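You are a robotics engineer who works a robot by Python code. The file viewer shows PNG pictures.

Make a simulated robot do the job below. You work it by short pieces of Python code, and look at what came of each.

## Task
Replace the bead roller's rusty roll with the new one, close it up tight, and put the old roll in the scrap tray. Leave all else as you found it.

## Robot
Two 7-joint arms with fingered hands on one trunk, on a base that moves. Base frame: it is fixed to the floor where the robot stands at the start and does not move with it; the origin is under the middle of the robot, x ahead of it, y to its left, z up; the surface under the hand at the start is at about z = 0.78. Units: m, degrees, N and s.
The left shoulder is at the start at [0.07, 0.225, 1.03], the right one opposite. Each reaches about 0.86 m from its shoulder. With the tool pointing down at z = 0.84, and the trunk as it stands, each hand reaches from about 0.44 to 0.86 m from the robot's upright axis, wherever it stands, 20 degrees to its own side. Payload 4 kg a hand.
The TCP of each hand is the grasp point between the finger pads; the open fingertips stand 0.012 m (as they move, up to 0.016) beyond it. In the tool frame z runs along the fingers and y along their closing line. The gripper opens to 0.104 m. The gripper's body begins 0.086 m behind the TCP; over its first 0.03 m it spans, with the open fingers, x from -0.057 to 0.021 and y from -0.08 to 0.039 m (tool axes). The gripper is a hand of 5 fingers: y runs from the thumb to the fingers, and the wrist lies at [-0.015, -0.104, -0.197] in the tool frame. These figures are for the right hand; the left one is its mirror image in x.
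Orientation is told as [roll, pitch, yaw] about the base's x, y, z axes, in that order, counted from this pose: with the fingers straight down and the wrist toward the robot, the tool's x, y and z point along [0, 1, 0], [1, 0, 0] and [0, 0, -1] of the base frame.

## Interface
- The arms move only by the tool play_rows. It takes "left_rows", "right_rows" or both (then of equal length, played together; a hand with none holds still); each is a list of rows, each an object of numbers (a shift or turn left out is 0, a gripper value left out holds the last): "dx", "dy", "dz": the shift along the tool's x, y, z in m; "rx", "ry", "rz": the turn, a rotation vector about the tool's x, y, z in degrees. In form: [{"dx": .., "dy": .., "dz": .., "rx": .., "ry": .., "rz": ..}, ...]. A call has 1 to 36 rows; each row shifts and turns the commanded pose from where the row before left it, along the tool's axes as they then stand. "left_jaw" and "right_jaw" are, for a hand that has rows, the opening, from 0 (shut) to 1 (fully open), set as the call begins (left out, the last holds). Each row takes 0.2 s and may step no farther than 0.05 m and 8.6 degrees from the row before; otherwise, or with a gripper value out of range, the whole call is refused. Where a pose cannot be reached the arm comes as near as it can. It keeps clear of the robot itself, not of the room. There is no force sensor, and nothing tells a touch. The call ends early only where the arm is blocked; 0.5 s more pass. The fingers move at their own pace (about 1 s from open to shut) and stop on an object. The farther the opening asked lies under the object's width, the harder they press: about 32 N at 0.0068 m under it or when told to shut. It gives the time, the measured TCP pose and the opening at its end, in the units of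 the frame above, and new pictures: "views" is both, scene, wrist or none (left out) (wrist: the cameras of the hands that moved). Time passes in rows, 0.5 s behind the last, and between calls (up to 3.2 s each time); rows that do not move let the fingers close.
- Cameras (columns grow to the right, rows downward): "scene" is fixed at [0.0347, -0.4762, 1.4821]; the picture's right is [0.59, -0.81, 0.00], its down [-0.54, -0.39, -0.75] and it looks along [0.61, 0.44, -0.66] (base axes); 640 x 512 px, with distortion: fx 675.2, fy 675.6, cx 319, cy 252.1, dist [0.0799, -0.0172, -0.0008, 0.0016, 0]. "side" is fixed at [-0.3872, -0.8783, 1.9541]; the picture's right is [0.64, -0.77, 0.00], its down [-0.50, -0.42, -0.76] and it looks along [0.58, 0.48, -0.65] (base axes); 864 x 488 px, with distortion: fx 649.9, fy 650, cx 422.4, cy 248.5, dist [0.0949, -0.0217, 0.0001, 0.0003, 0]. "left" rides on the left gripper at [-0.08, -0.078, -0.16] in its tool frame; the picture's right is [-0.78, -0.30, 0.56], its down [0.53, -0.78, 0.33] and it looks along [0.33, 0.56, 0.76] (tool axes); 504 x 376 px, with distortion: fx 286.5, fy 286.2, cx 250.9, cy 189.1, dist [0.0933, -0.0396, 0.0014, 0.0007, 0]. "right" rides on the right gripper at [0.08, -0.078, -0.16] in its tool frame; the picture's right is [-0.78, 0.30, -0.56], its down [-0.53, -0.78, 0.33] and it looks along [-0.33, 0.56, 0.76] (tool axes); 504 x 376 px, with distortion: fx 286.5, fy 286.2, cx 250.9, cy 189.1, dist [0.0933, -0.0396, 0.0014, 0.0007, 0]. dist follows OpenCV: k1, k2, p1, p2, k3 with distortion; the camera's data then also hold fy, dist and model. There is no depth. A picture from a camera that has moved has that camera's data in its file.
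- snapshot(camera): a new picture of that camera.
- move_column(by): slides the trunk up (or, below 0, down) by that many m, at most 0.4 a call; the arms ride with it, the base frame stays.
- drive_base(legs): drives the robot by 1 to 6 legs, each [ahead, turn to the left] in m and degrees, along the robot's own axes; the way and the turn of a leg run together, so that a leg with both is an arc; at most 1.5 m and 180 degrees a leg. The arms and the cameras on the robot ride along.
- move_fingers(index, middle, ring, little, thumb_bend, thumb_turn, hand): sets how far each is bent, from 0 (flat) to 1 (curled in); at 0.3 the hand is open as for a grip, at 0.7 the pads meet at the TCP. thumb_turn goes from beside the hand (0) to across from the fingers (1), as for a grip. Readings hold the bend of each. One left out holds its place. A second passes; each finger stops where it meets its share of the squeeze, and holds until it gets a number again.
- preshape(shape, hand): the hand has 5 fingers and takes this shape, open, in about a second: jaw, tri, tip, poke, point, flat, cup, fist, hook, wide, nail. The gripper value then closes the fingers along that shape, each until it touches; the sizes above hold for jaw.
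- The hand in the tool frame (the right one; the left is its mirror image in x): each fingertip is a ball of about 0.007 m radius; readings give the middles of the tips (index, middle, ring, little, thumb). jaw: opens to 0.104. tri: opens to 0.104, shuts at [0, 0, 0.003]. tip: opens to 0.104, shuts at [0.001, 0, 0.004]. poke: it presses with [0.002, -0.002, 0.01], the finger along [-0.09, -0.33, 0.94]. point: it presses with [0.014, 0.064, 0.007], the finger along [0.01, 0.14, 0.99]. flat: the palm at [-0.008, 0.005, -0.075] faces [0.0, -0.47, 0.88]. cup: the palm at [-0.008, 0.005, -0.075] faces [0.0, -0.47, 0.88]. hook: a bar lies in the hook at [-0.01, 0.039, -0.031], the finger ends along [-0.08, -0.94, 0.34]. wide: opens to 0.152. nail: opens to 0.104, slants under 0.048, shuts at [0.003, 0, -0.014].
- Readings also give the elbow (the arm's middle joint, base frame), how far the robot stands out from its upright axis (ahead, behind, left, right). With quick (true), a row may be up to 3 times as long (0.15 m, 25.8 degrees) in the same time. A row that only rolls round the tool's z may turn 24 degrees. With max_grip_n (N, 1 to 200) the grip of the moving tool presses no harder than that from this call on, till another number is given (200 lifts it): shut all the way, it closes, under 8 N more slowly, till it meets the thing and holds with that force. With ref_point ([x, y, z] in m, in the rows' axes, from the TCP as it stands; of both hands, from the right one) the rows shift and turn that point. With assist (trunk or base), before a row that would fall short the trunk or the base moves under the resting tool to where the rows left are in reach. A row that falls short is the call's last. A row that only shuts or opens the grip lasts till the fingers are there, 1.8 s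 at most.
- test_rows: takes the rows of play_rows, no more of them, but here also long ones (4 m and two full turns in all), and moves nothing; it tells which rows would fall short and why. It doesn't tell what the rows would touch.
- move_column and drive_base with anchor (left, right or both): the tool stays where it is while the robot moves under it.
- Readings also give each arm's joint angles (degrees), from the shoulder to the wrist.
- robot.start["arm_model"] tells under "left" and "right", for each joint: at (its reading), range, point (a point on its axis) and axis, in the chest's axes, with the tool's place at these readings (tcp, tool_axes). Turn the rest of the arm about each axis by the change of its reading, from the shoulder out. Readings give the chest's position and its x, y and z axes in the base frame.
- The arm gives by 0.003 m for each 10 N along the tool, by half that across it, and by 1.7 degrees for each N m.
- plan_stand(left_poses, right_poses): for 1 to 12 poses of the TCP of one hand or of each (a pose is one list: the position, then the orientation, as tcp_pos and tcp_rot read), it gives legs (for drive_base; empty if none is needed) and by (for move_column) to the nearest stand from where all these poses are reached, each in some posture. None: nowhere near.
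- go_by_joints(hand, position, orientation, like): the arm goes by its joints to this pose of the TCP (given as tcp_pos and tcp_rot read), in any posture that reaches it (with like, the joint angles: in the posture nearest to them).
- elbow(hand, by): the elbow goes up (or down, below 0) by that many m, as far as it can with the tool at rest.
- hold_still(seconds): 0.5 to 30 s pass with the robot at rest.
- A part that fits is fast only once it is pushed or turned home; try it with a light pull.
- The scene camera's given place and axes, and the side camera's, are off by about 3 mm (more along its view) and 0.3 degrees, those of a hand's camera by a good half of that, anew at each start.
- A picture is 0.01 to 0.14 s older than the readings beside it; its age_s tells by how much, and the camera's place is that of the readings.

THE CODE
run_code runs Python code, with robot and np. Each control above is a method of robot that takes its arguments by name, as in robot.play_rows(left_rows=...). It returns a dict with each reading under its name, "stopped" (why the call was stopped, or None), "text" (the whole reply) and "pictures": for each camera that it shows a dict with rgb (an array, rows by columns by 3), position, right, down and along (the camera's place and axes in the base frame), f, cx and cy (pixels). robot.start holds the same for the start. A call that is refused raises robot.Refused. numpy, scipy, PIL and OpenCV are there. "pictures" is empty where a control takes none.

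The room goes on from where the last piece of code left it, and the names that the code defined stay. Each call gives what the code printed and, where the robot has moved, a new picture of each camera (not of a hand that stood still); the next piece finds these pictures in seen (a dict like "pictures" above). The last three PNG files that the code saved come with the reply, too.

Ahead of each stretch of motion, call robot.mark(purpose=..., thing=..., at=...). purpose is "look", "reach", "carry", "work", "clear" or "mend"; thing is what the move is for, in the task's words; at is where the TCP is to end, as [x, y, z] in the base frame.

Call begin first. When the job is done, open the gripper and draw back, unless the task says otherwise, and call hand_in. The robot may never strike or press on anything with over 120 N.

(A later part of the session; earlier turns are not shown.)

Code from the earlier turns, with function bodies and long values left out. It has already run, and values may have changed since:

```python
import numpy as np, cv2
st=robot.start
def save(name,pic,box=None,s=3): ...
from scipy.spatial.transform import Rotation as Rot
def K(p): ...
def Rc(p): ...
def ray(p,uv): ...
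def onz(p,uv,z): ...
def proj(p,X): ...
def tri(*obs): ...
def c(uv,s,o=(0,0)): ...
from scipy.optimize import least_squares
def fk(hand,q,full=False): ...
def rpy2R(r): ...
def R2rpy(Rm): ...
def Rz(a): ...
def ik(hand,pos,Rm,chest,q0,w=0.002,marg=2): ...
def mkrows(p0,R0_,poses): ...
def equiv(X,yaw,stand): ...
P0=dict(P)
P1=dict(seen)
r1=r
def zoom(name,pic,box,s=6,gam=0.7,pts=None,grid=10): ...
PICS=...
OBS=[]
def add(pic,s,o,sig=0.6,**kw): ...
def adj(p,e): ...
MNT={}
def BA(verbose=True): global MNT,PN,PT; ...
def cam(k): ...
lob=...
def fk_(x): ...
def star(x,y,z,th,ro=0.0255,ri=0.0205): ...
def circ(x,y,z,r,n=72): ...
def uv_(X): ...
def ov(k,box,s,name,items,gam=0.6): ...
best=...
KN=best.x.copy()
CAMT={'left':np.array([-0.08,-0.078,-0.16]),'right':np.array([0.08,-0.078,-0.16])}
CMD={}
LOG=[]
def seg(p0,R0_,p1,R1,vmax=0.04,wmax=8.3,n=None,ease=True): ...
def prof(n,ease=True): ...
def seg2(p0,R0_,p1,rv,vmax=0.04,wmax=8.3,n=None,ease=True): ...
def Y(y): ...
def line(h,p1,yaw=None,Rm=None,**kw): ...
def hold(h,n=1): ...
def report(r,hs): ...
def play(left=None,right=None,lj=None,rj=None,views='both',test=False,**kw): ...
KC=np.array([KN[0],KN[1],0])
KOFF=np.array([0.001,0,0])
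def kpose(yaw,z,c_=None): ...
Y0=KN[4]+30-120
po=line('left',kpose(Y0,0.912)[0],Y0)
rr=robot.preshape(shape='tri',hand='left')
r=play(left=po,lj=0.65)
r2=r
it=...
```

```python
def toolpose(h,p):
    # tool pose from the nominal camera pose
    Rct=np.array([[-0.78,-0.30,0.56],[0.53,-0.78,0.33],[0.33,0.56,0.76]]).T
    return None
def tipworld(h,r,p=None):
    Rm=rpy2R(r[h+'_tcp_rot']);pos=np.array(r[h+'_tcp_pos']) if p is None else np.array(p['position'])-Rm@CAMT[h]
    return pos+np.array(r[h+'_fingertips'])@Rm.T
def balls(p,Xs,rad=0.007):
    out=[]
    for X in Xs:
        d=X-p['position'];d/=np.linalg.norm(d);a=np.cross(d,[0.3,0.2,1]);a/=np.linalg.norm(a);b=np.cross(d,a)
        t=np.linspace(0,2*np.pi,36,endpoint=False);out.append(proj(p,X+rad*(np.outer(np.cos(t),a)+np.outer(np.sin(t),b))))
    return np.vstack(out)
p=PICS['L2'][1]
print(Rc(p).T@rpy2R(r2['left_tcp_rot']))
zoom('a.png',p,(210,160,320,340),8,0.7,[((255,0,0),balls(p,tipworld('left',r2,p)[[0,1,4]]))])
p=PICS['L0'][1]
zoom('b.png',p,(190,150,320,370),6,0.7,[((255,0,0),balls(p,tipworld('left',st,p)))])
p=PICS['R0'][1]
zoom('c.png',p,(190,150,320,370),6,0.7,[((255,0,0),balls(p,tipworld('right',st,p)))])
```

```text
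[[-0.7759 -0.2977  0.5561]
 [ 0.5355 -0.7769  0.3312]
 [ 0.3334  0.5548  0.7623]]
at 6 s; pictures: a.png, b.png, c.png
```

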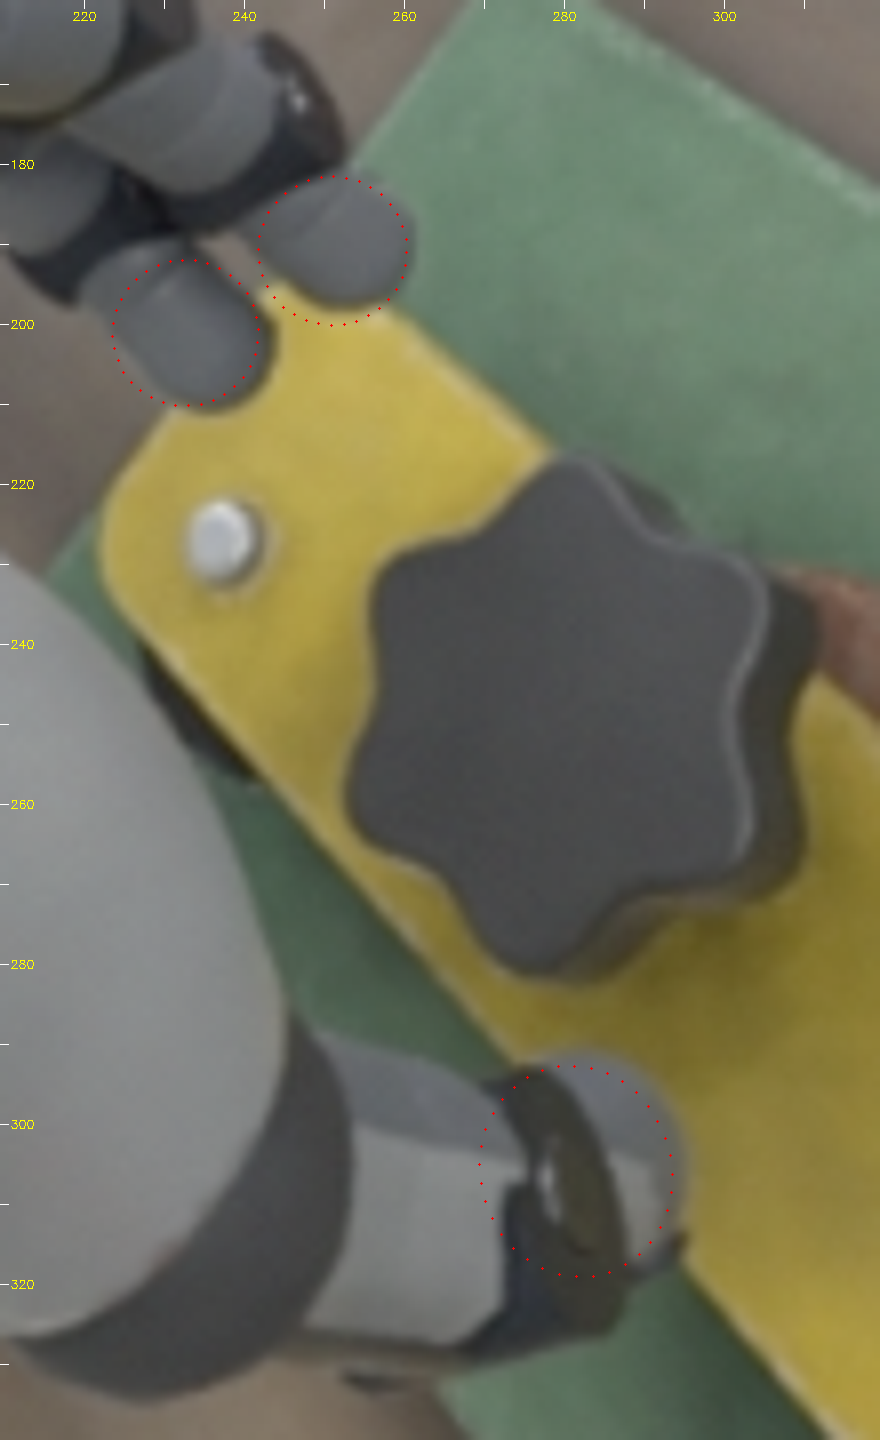

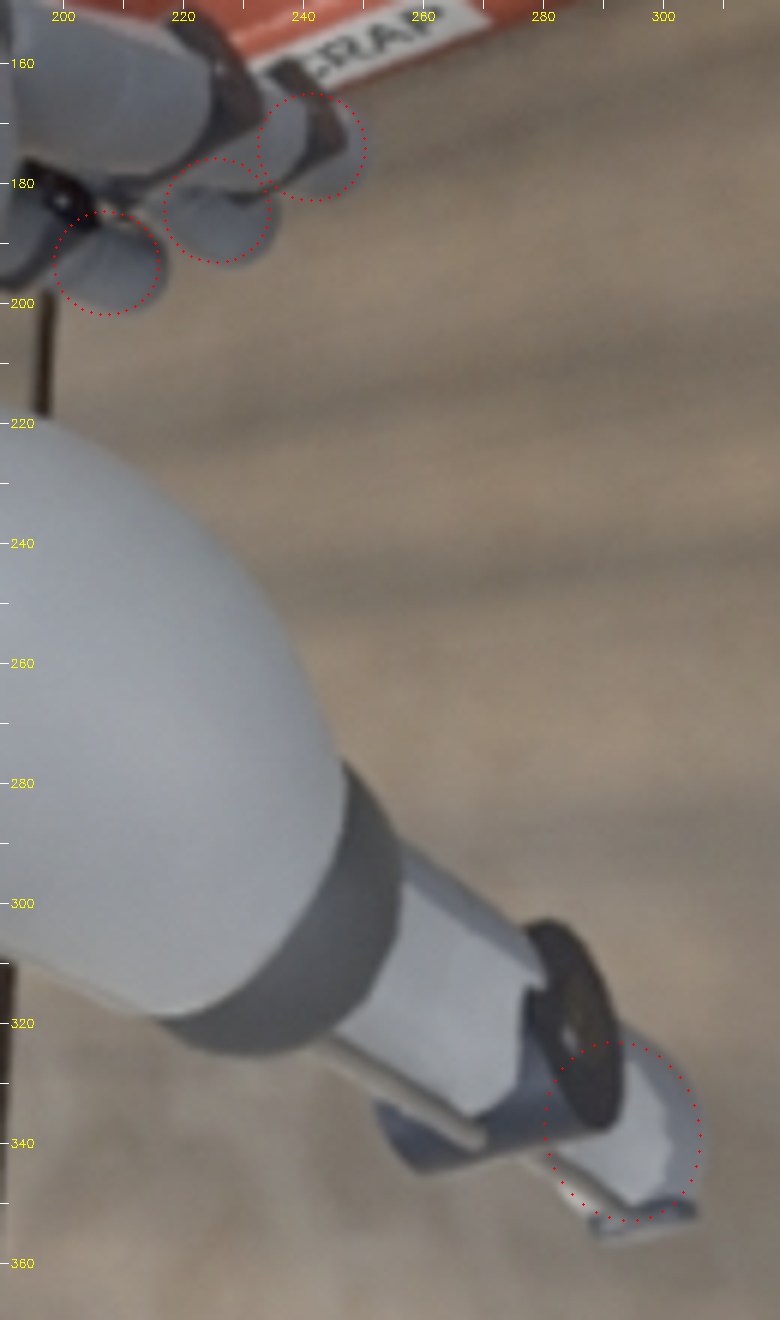

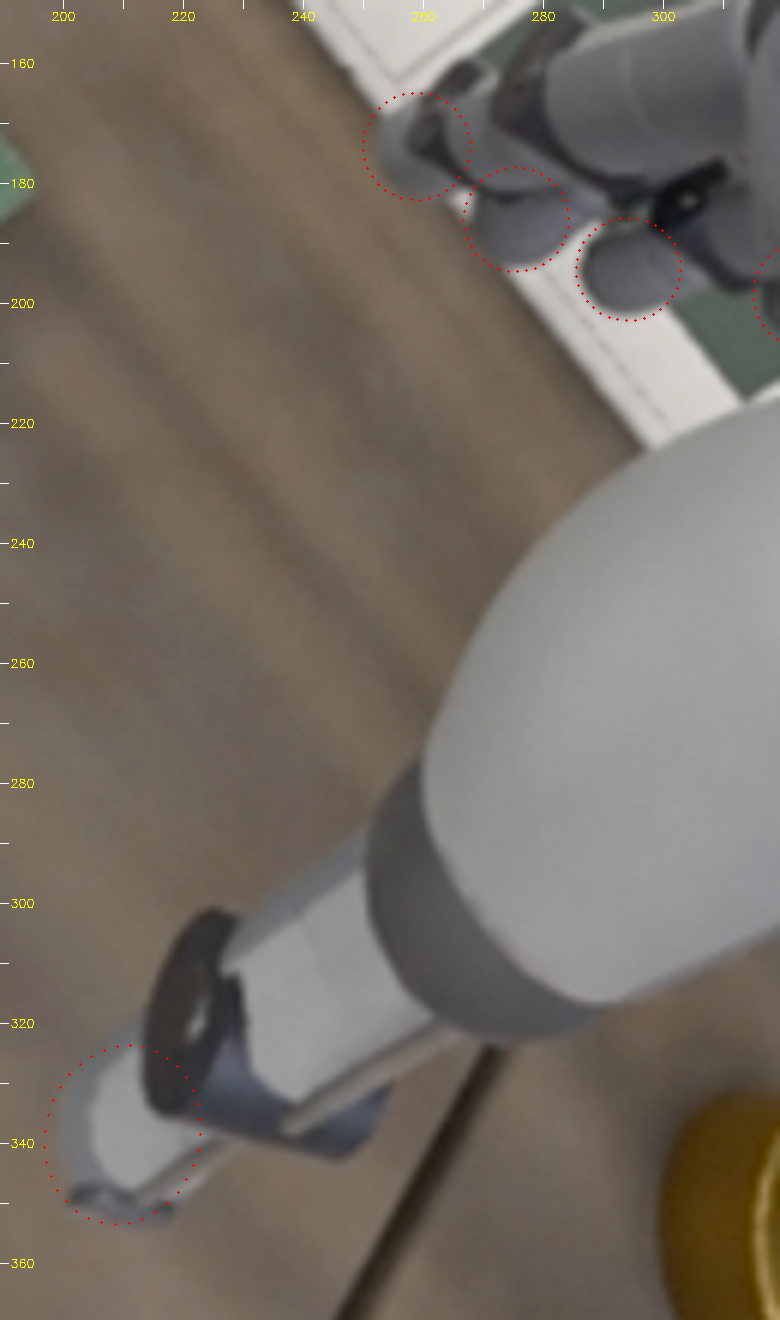

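```python
def fuse(h,r,p=None):
    p=dict(r['pictures'][h] if p is None else p);Rm=rpy2R(r[h+'_tcp_rot'])
    p['position']=(np.array(p['position'])+np.array(r[h+'_tcp_pos'])+Rm@CAMT[h])/2;return p
PICS['L0']=('left',fuse('left',st,P0['left']));PICS['R0']=('right',fuse('right',st,P0['right']))
PICS['L1']=('left',fuse('left',r1,P1['left']));PICS['R1']=('right',fuse('right',r1,P1['right']))
PICS['L2']=('left',fuse('left',r2,PICS['L2'][1]))
add('L2',6,(210,140),0.5,pinR=(165,522),pinL=(790,1190))
add('L2',6,(210,140),1.0,NR=(385,88))
add('S',5,(190,120),1.0,NR=(572,1462))
# knob top centre from lobe picks
lob['L2']=[c(u,11,(240,200)) for u in [(462,185),(715,352),(690,745),(405,895),(150,680),(197,348)]]
def starfit(p,l,z):
    X=np.array([onz(p,u,z) for u in l]);m=X.mean(0);a=np.arctan2(X[:,1]-m[1],X[:,0]-m[0])
    return m,np.degrees(np.angle(np.exp(6j*a).sum()))/6,np.linalg.norm(X-m,axis=1).mean()
for k in lob:
    m,th,rad=starfit(cam(k),lob[k],0.879);print(k,m,th,rad)
    OBS.append((k,'knob',proj(cam(k),m)[0],0.5))
TIPOFF={'left':np.array([1.5,-0.6]),'right':np.array([1.3,-1.2])}
def BA(verbose=True):
    global MNT,PN,PT
    names=sorted({o[1] for o in OBS if sum(x[1]==o[1] for x in OBS)>1})
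    cams=['scene','left','right','side']; hp=[k for k,v in PICS.items() if v[0] in('left','right') and any(o[0]==k for o in OBS)]
    X0=np.array([tri(*[(PICS[o[0]][1],o[2]) for o in OBS if o[1]==n])[0] for n in names])
    byp={k:[o for o in OBS if o[0]==k and o[1] in names] for k in PICS}
    TW={h:(PICS[k][1],tipworld(h,st,PICS[k][1])[[1,4]]) for h,k in(('left','L0'),('right','R0'))}
    def unpack(x):
        m={cn:x[6*i:6*i+6] for i,cn in enumerate(cams)}; n={k:x[24+6*i:30+6*i] for i,k in enumerate(hp)}
        return m,n,x[24+6*len(hp):].reshape(-1,3)*1e-3
    def f(x,det=False):
        m,n,X=unpack(x);res=[];D={}
        for k,(cn,p) in PICS.items():
            if not byp[k]: continue
            q=adj(p,m[cn]+n.get(k,0))
            uv=proj(q,X[[names.index(o[1]) for o in byp[k]]])
            e=uv-np.array([o[2] for o in byp[k]]);D[k]=e
            res.append((e/np.array([o[3] for o in byp[k]])[:,None]).ravel())
        for h,(p,X_) in TW.items():
            e=proj(adj(p,m[h]),X_)-proj(p,X_)-TIPOFF[h];res.append(e.ravel()/1.0)
            if det and verbose:print('tips',h,e.round(1).tolist())
        if det: return D
        for cn in cams: res.append(m[cn]/(np.array([3,3,5,.3,.3,.3]) if cn in('scene','side') else np.array([1.7,1.7,2.5,.18,.18,.18])))
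        for k in hp: res.append(n[k]/np.array([.6,.6,.6,.05,.05,.05]))
        return np.concatenate(res)
    x0=np.r_[np.zeros(24+6*len(hp)),X0.ravel()*1e3]
    s=least_squares(f,x0,loss='soft_l1',f_scale=2)
    MNT,PN,X=unpack(s.x);PT=dict(zip(names,X))
    if verbose:
        print('cost',s.cost)
        for k,v in MNT.items():print(k,v.round(2))
        for k,v in PN.items():print(k,v.round(2))
        for k,e in f(s.x,True).items():print(k,'rms',np.sqrt((e**2).mean()).round(2),[(o[1],x.round(1)) for o,x in zip(byp[k],e) if np.abs(x).max()>1.2])
BA()
for n in ['pinL','pinR','knob','FL','NL','FR','NR','sBL','sBR','gap','lab2']:print(n,PT[n])
```

```text
L1 [ 0.5153 -0.0864  0.879 ] 17.575985614140635 0.02404720143129263
R0 [ 0.5146 -0.0866  0.879 ] 15.013826803200445 0.023957477634537955
S [ 0.5155 -0.0874  0.879 ] 16.109756711693034 0.02378694287668311
L2 [ 0.5112 -0.0882  0.879 ] 16.714987189906008 0.024107709617055436
cost 28.280942662115436
scene [ 1.31 -2.14 -0.16  0.21  0.17  0.12]
left [-0.82 -0.37 -1.73 -0.13  0.05 -0.28]
right [-0.26 -0.14 -2.55  0.01 -0.16  0.02]
side [ 0.  0. -0. -0. -0.  0.]
L0 [-0.05 -0.18 -0.18  0.01  0.01 -0.01]
L1 [ 1.34 -0.1  -0.1  -0.    0.03  0.  ]
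R0 [ 0.09 -0.02 -0.35  0.    0.01  0.01]
R1 [-0.42  0.07 -0.18 -0.   -0.02 -0.  ]
L2 [ 0.06  0.86 -0.23 -0.03 -0.01 -0.01]
tips left [[-0.5, 0.3], [-1.5, -1.0]]
tips right [[-0.4, 1.4], [0.7, -1.0]]
S rms 0.29 []
L0 rms 0.44 []
L1 rms 0.37 [('FL', array([-0.4, -1.8]))]
R0 rms 0.31 []
R1 rms 0.16 []
L2 rms 0.48 []
pinL [ 0.5528 -0.0328  0.8561]
pinR [ 0.5114 -0.1534  0.8554]
knob [ 0.5134 -0.0867  0.8819]
FL [0.6342 0.0038 0.8053]
NL [0.4962 0.0505 0.8051]
FR [ 0.5528 -0.2313  0.8064]
NR [ 0.4146 -0.1817  0.8078]
sBL [ 0.7457 -0.0461  0.7828]
sBR [ 0.6002 -0.4408  0.7794]
gap [1.0248 0.189  0.7888]
lab2 [0.7058 0.1547 0.7875]
at 6 s; pictures: none, as the robot has not moved
```

```python
KC=np.array([0.5134,-0.0867,0]);KOFF=np.array([0.0005,0,0])
r=play(left=line('left',kpose(Y0,0.8785)[0],Y0,n=3))
PICS['L3']=('left',fuse('left',r));r3=r
it=[((255,0,0),star(*PT['knob'],16.7,0.0243,0.020)),((0,255,255),star(*(PT['knob']-[0,0,0.012]),16.7,0.0243,0.020)),((255,0,255),[PT['pinL'],PT['pinR'],PT['NR']])]
ov('L3',(190,120,400,376),6,'a.png',it)
zoom('b.png',r['pictures']['scene'],(240,240,360,360),9)
```

```text
t 6.8 left pos [0.5132, -0.0847, 0.8764] rot [-0.1, 0.1, -133.1] err(mm) [ 0.2  1.7 -2.1] deg [0.1 0.  0.2]  cam-err(mm) [-1.5  0.5 -0.2] open 0.0657 stopped None
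at 7 s; pictures: scene, left, side, a.png, b.png
```

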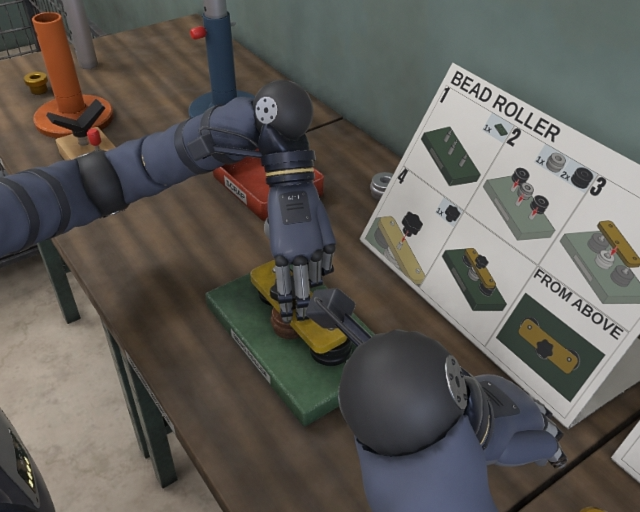

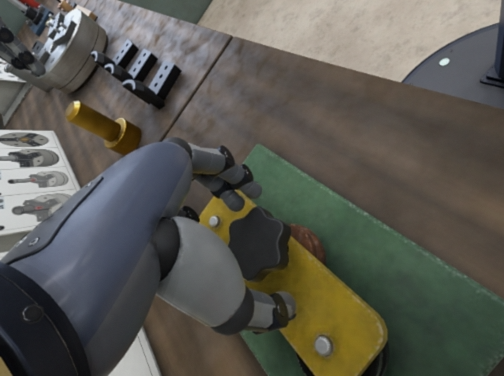

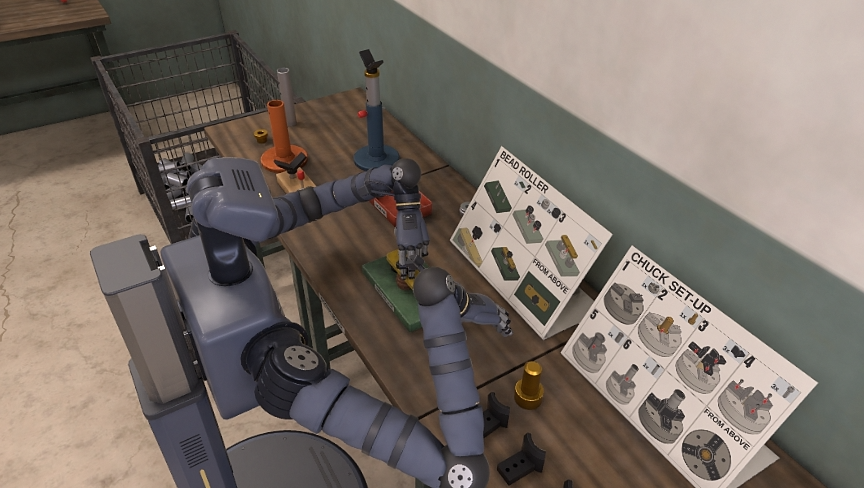

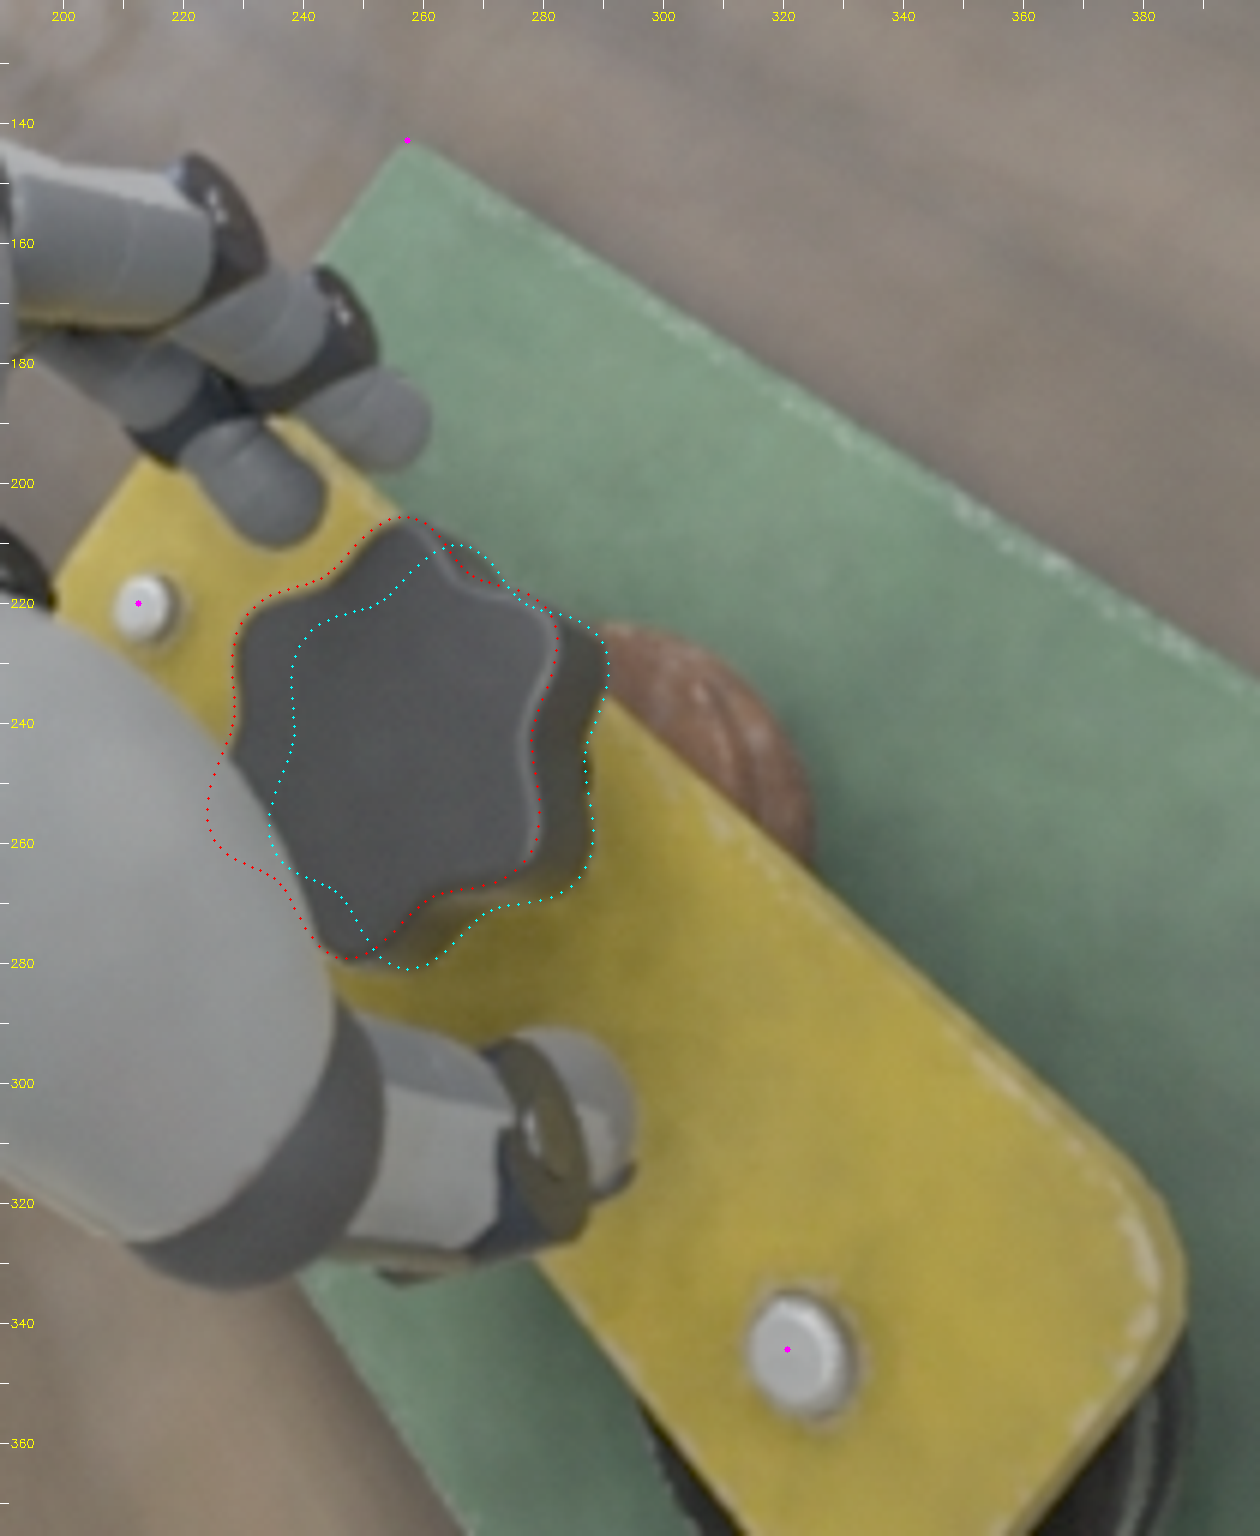

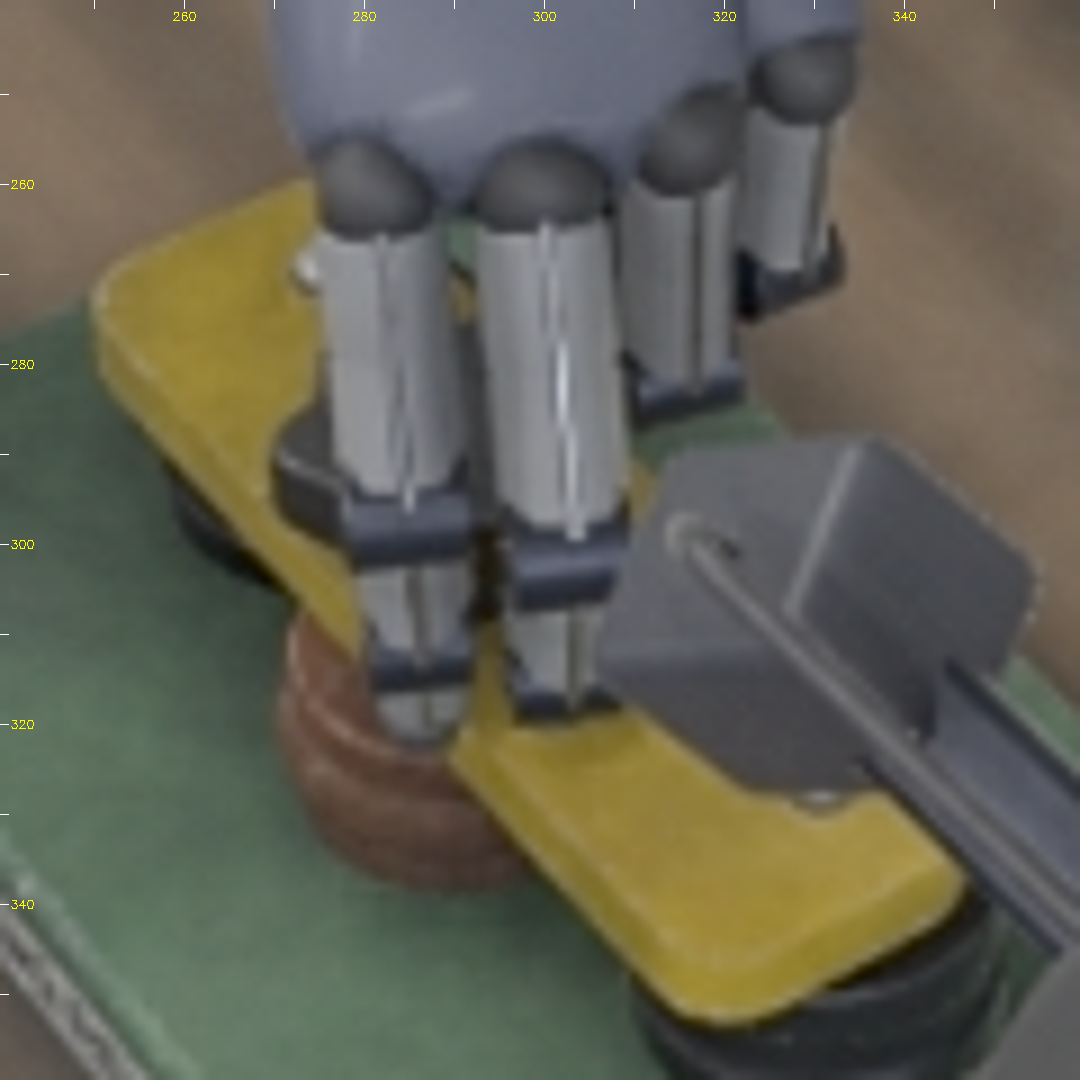

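```python
KOFF=np.zeros(3);KC=np.array([0.5142,-0.0868,0])
robot.mark(purpose="work",thing="bead roller's knob (unscrew)",at=[0.514,-0.087,0.879])
p=kpose(Y0,0.8785)
r=play(left=[p,p],lj=0.0);print(r['left_fingertips'],r['left_bend']);r4=r;PICS['L4']=('left',fuse('left',r))
r=play(left=[kpose(Y0+a,0.8785) for a in (5,15,28,40)]);print(r['left_fingertips'],r['left_bend']);r5=r;PICS['L5']=('left',fuse('left',r))
it=[((255,0,0),star(*PT['knob'],16.7+40,0.0243,0.020)),((255,0,255),[PT['pinL'],PT['pinR'],PT['NR'],PT['NL'],PT['FL']])]
ov('L5',(190,120,430,376),5,'a.png',it)
zoom('b.png',r['pictures']['scene'],(190,230,380,440),6,pts=[((255,0,255),proj(cam('S'),[PT['NR'],PT['NL'],PT['FL']]))])
```

```text
t 7.7 left pos [0.5137, -0.0862, 0.879] rot [0.0, 0.1, -133.1] err(mm) [-0.5  0.6  0.5] deg [ 0.1 -0.1  0.2]  cam-err(mm) [-1.2 -1.8 -0. ] open 0.0487 stopped None
[[-0.0082, 0.0295, 0.0037], [0.0092, 0.0313, 0.0043], [0.0253, -0.0066, -0.055], [0.0361, -0.0091, -0.0602], [-0.0001, -0.031, 0.0028]] [0.53, 0.52, 0.95, 0.96, 0.51, 1.0]
t 9.2 left pos [0.514, -0.0862, 0.8789] rot [-0.3, -0.1, -93.1] err(mm) [-0.2  0.6  0.4] deg [-0.1  0.3  0.2]  cam-err(mm) [-2.   0.7  0.5] open 0.0336 stopped None
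[[-0.009, 0.0259, 0.0039], [0.0091, 0.0263, 0.0034], [0.0252, -0.0062, -0.0642], [0.036, -0.0076, -0.0683], [0.0004, -0.0274, 0.0039]] [0.56, 0.55, 1.0, 1.0, 0.57, 1.0]
at 9 s; pictures: scene, left, side, a.png, b.png
```

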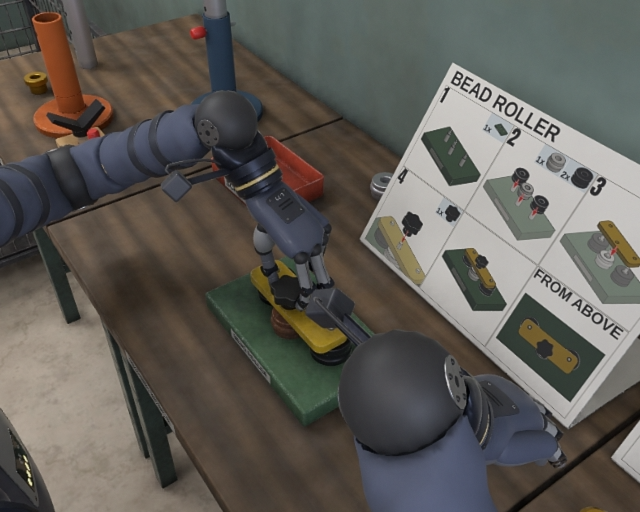

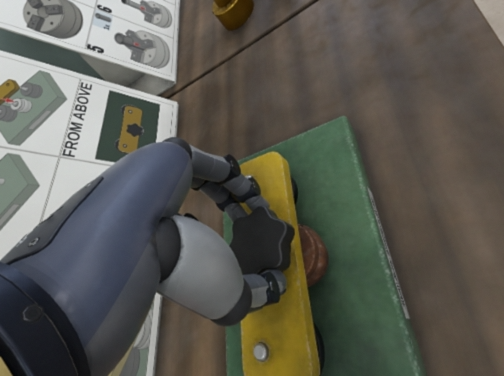

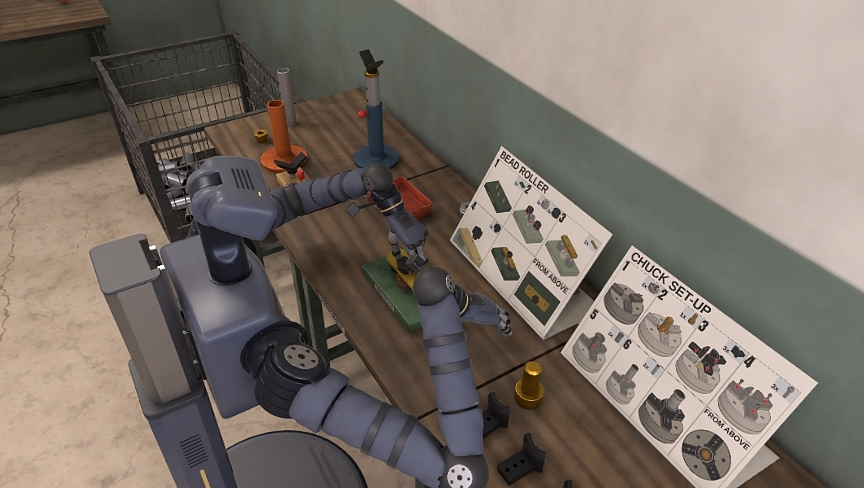

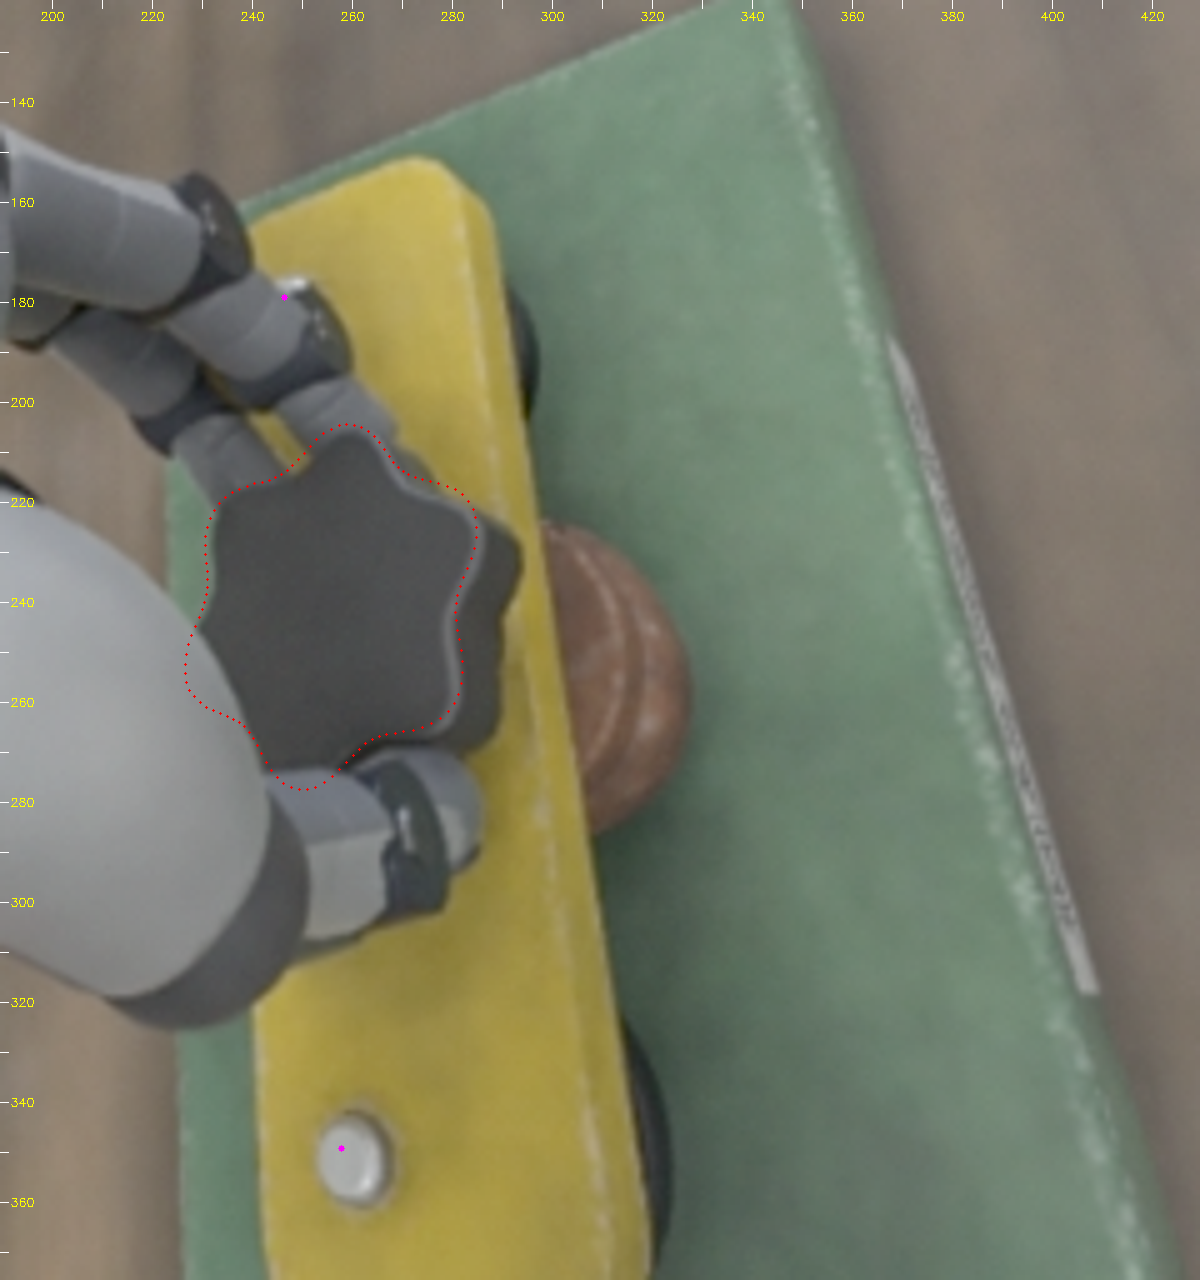

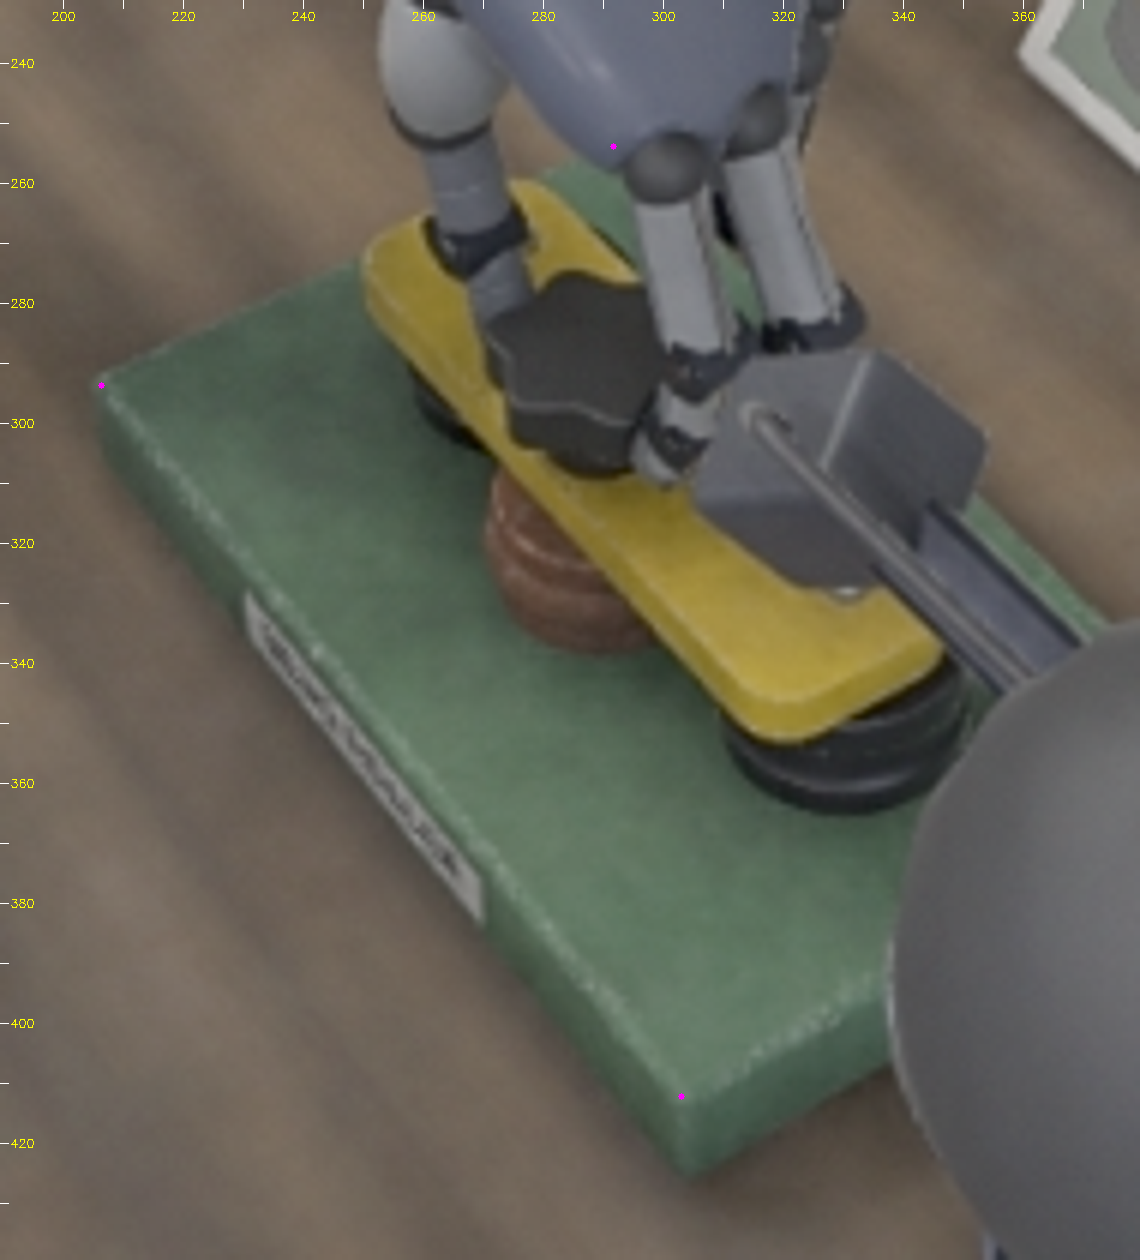

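```python
r=play(left=[kpose(Y0+a,0.8785) for a in (52,72,92,112,132,152,170,180)]);print(r['left_fingertips'],r['left_bend'],r['left_joint angles']);r6=r;PICS['L6']=('left',fuse('left',r))
print([l for l in r['text'].split('\n') if 'allow' in l])
it=[((255,0,0),star(*PT['knob'],16.7,0.0243,0.020)),((255,0,255),[PT['pinL'],PT['pinR'],PT['NR'],PT['NL'],PT['FL']])]
ov('L6',(190,120,430,376),5,'a.png',it)
zoom('b.png',r['pictures']['scene'],(240,240,360,360),9,pts=[((255,0,0),proj(cam('S'),it[0][1]))])
```

```text
t 11.3 left pos [0.5128, -0.0854, 0.8806] rot [-0.2, -0.3, 46.8] err(mm) [-1.4  1.4  2.1] deg [ 0.1 -0.4  0.1]  cam-err(mm) [-0.7  1.1  1.2] open 0.033 stopped None
[[-0.0096, 0.0245, 0.0043], [0.0091, 0.0263, 0.0034], [0.0255, -0.0037, -0.0661], [0.0361, -0.0049, -0.0706], [-0.0002, -0.0271, 0.0033]] [0.56, 0.55, 1.0, 1.0, 0.57, 1.0] [105.9, 17.4, -98.7, 106.2, 86.2, -115.5, 150.9]
["left joints allow a turn about the tool's z of: [310.0, -30.0]"]
at 11 s; pictures: scene, left, side, a.png, b.png
```

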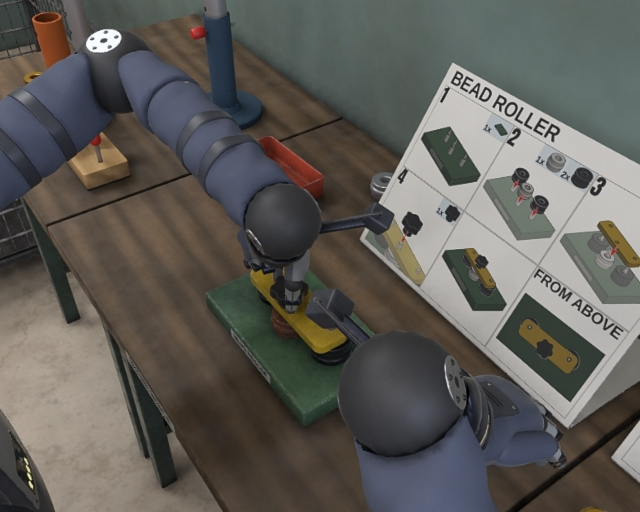

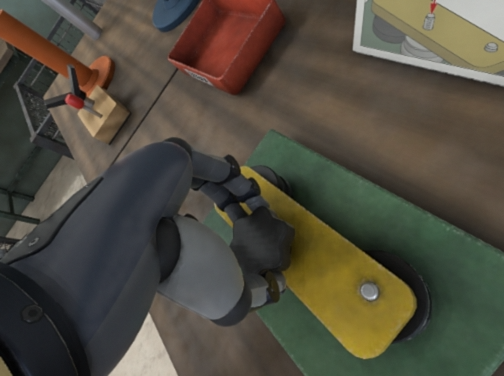

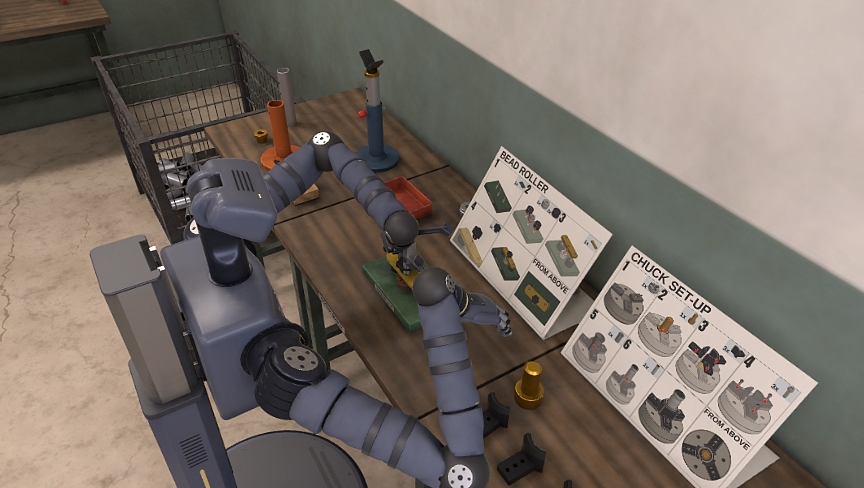

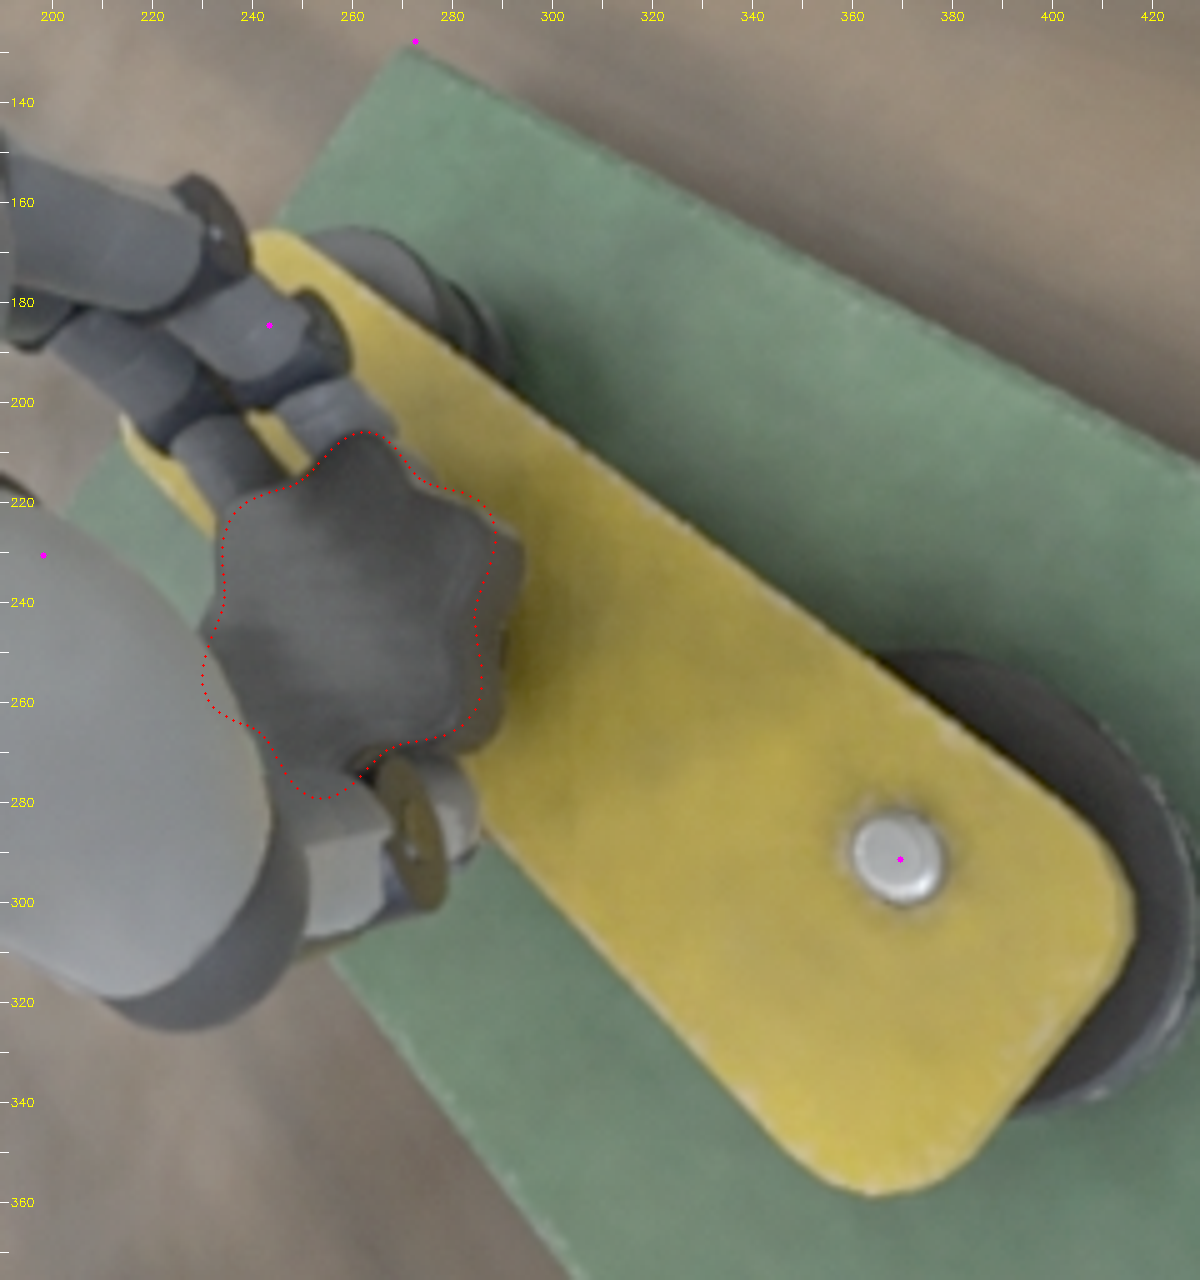

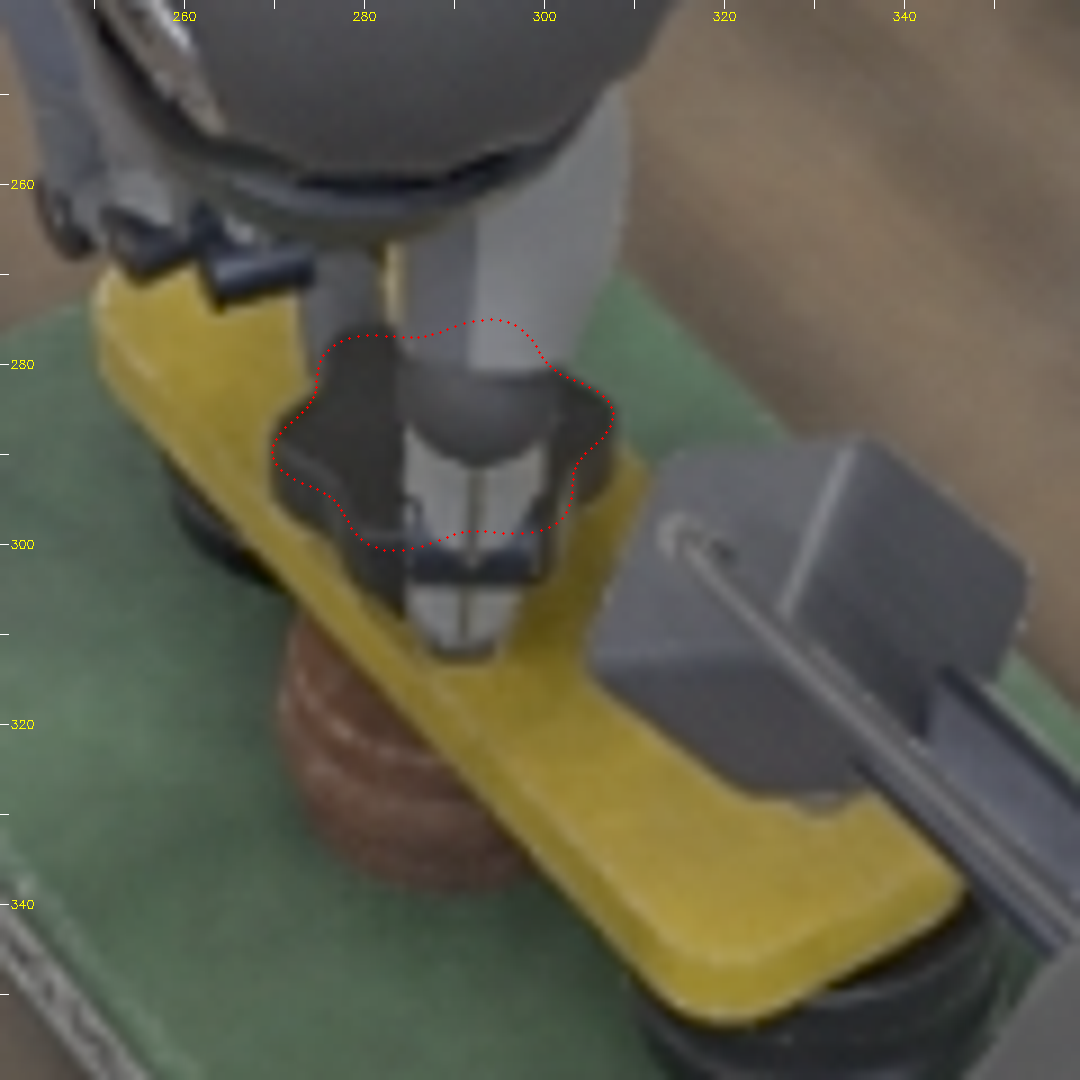

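```python
def sweep(y0,y1,z0,z1,step=22,c_=None):
    n=1
    while np.diff(np.r_[0,prof(n)]).max()*abs(y1-y0)>step:n+=1
    return [kpose(y0+(y1-y0)*t,z0+(z1-z0)*t,c_) for t in prof(n)]
def grip(h,j,**kw):
    return play(**{h:hold(h),h[0]+'j':j},**kw)
YA,YB=Y0-60,Y0+180
back=sweep(YB,YA,0.8785,0.8802)
play(left=back+sweep(YA,YB,0.8802,0.8845),test=True)
```

```text
24 rows: every row is in reach
left fingertips at the last pose, as now bent (base frame): [[0.538, -0.075, 0.881], [0.525, -0.062, 0.881], [0.493, -0.073, 0.951], [0.484, -0.065, 0.955], [0.495, -0.106, 0.882]]
at 11 s; pictures: scene, side
```

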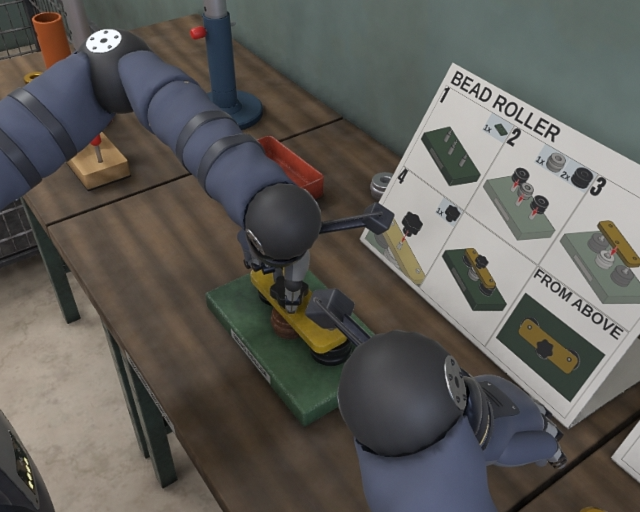

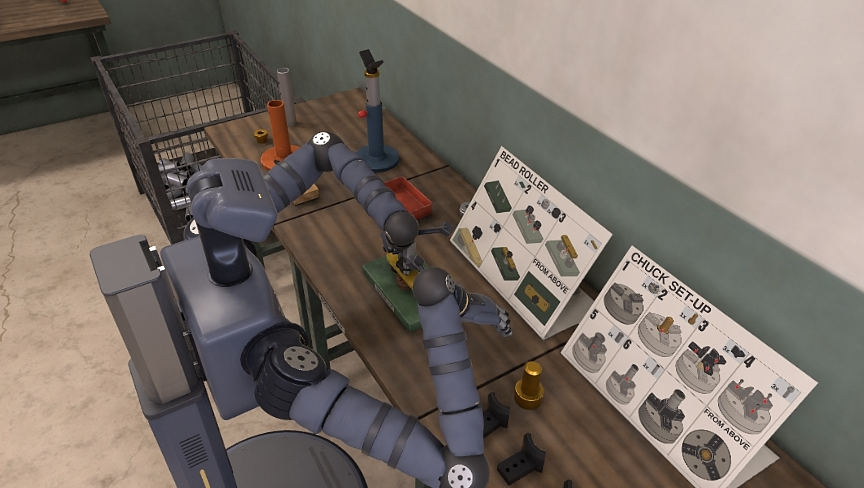

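```python
r=grip('left',0.65,views='none')
r=play(left=back);r7=r;PICS['L7']=('left',fuse('left',r));print(r['left_joint angles'])
it=[((255,0,0),star(*PT['knob'],16.7,0.0243,0.020)),((255,0,255),[PT['pinL'],PT['pinR'],PT['NR'],PT['NL'],PT['FL']])]
ov('L7',(150,120,430,376),5,'a.png',it)
zoom('b.png',r['pictures']['scene'],(240,240,360,360),9,pts=[((255,0,0),proj(cam('S'),it[0][1]))])
```

```text
t 12.8 left pos [0.5133, -0.0853, 0.8787] rot [0.2, -0.3, 47.0] err(mm) [-0.9  1.5  0.2] deg [ 0.4 -0.1  0.3]  open 0.069 stopped None
t 15.9 left pos [0.5125, -0.0867, 0.88] rot [0.4, -0.2, 166.7] err(mm) [-1.7  0.1 -0.2] deg [-0.3  0.3 -0. ]  cam-err(mm) [-2.2 -2.   0.3] open 0.069 stopped None
[95.5, 21.6, -90.7, 76.1, 129.0, -108.6, -112.2]
at 16 s; pictures: scene, left, side, a.png, b.png
```

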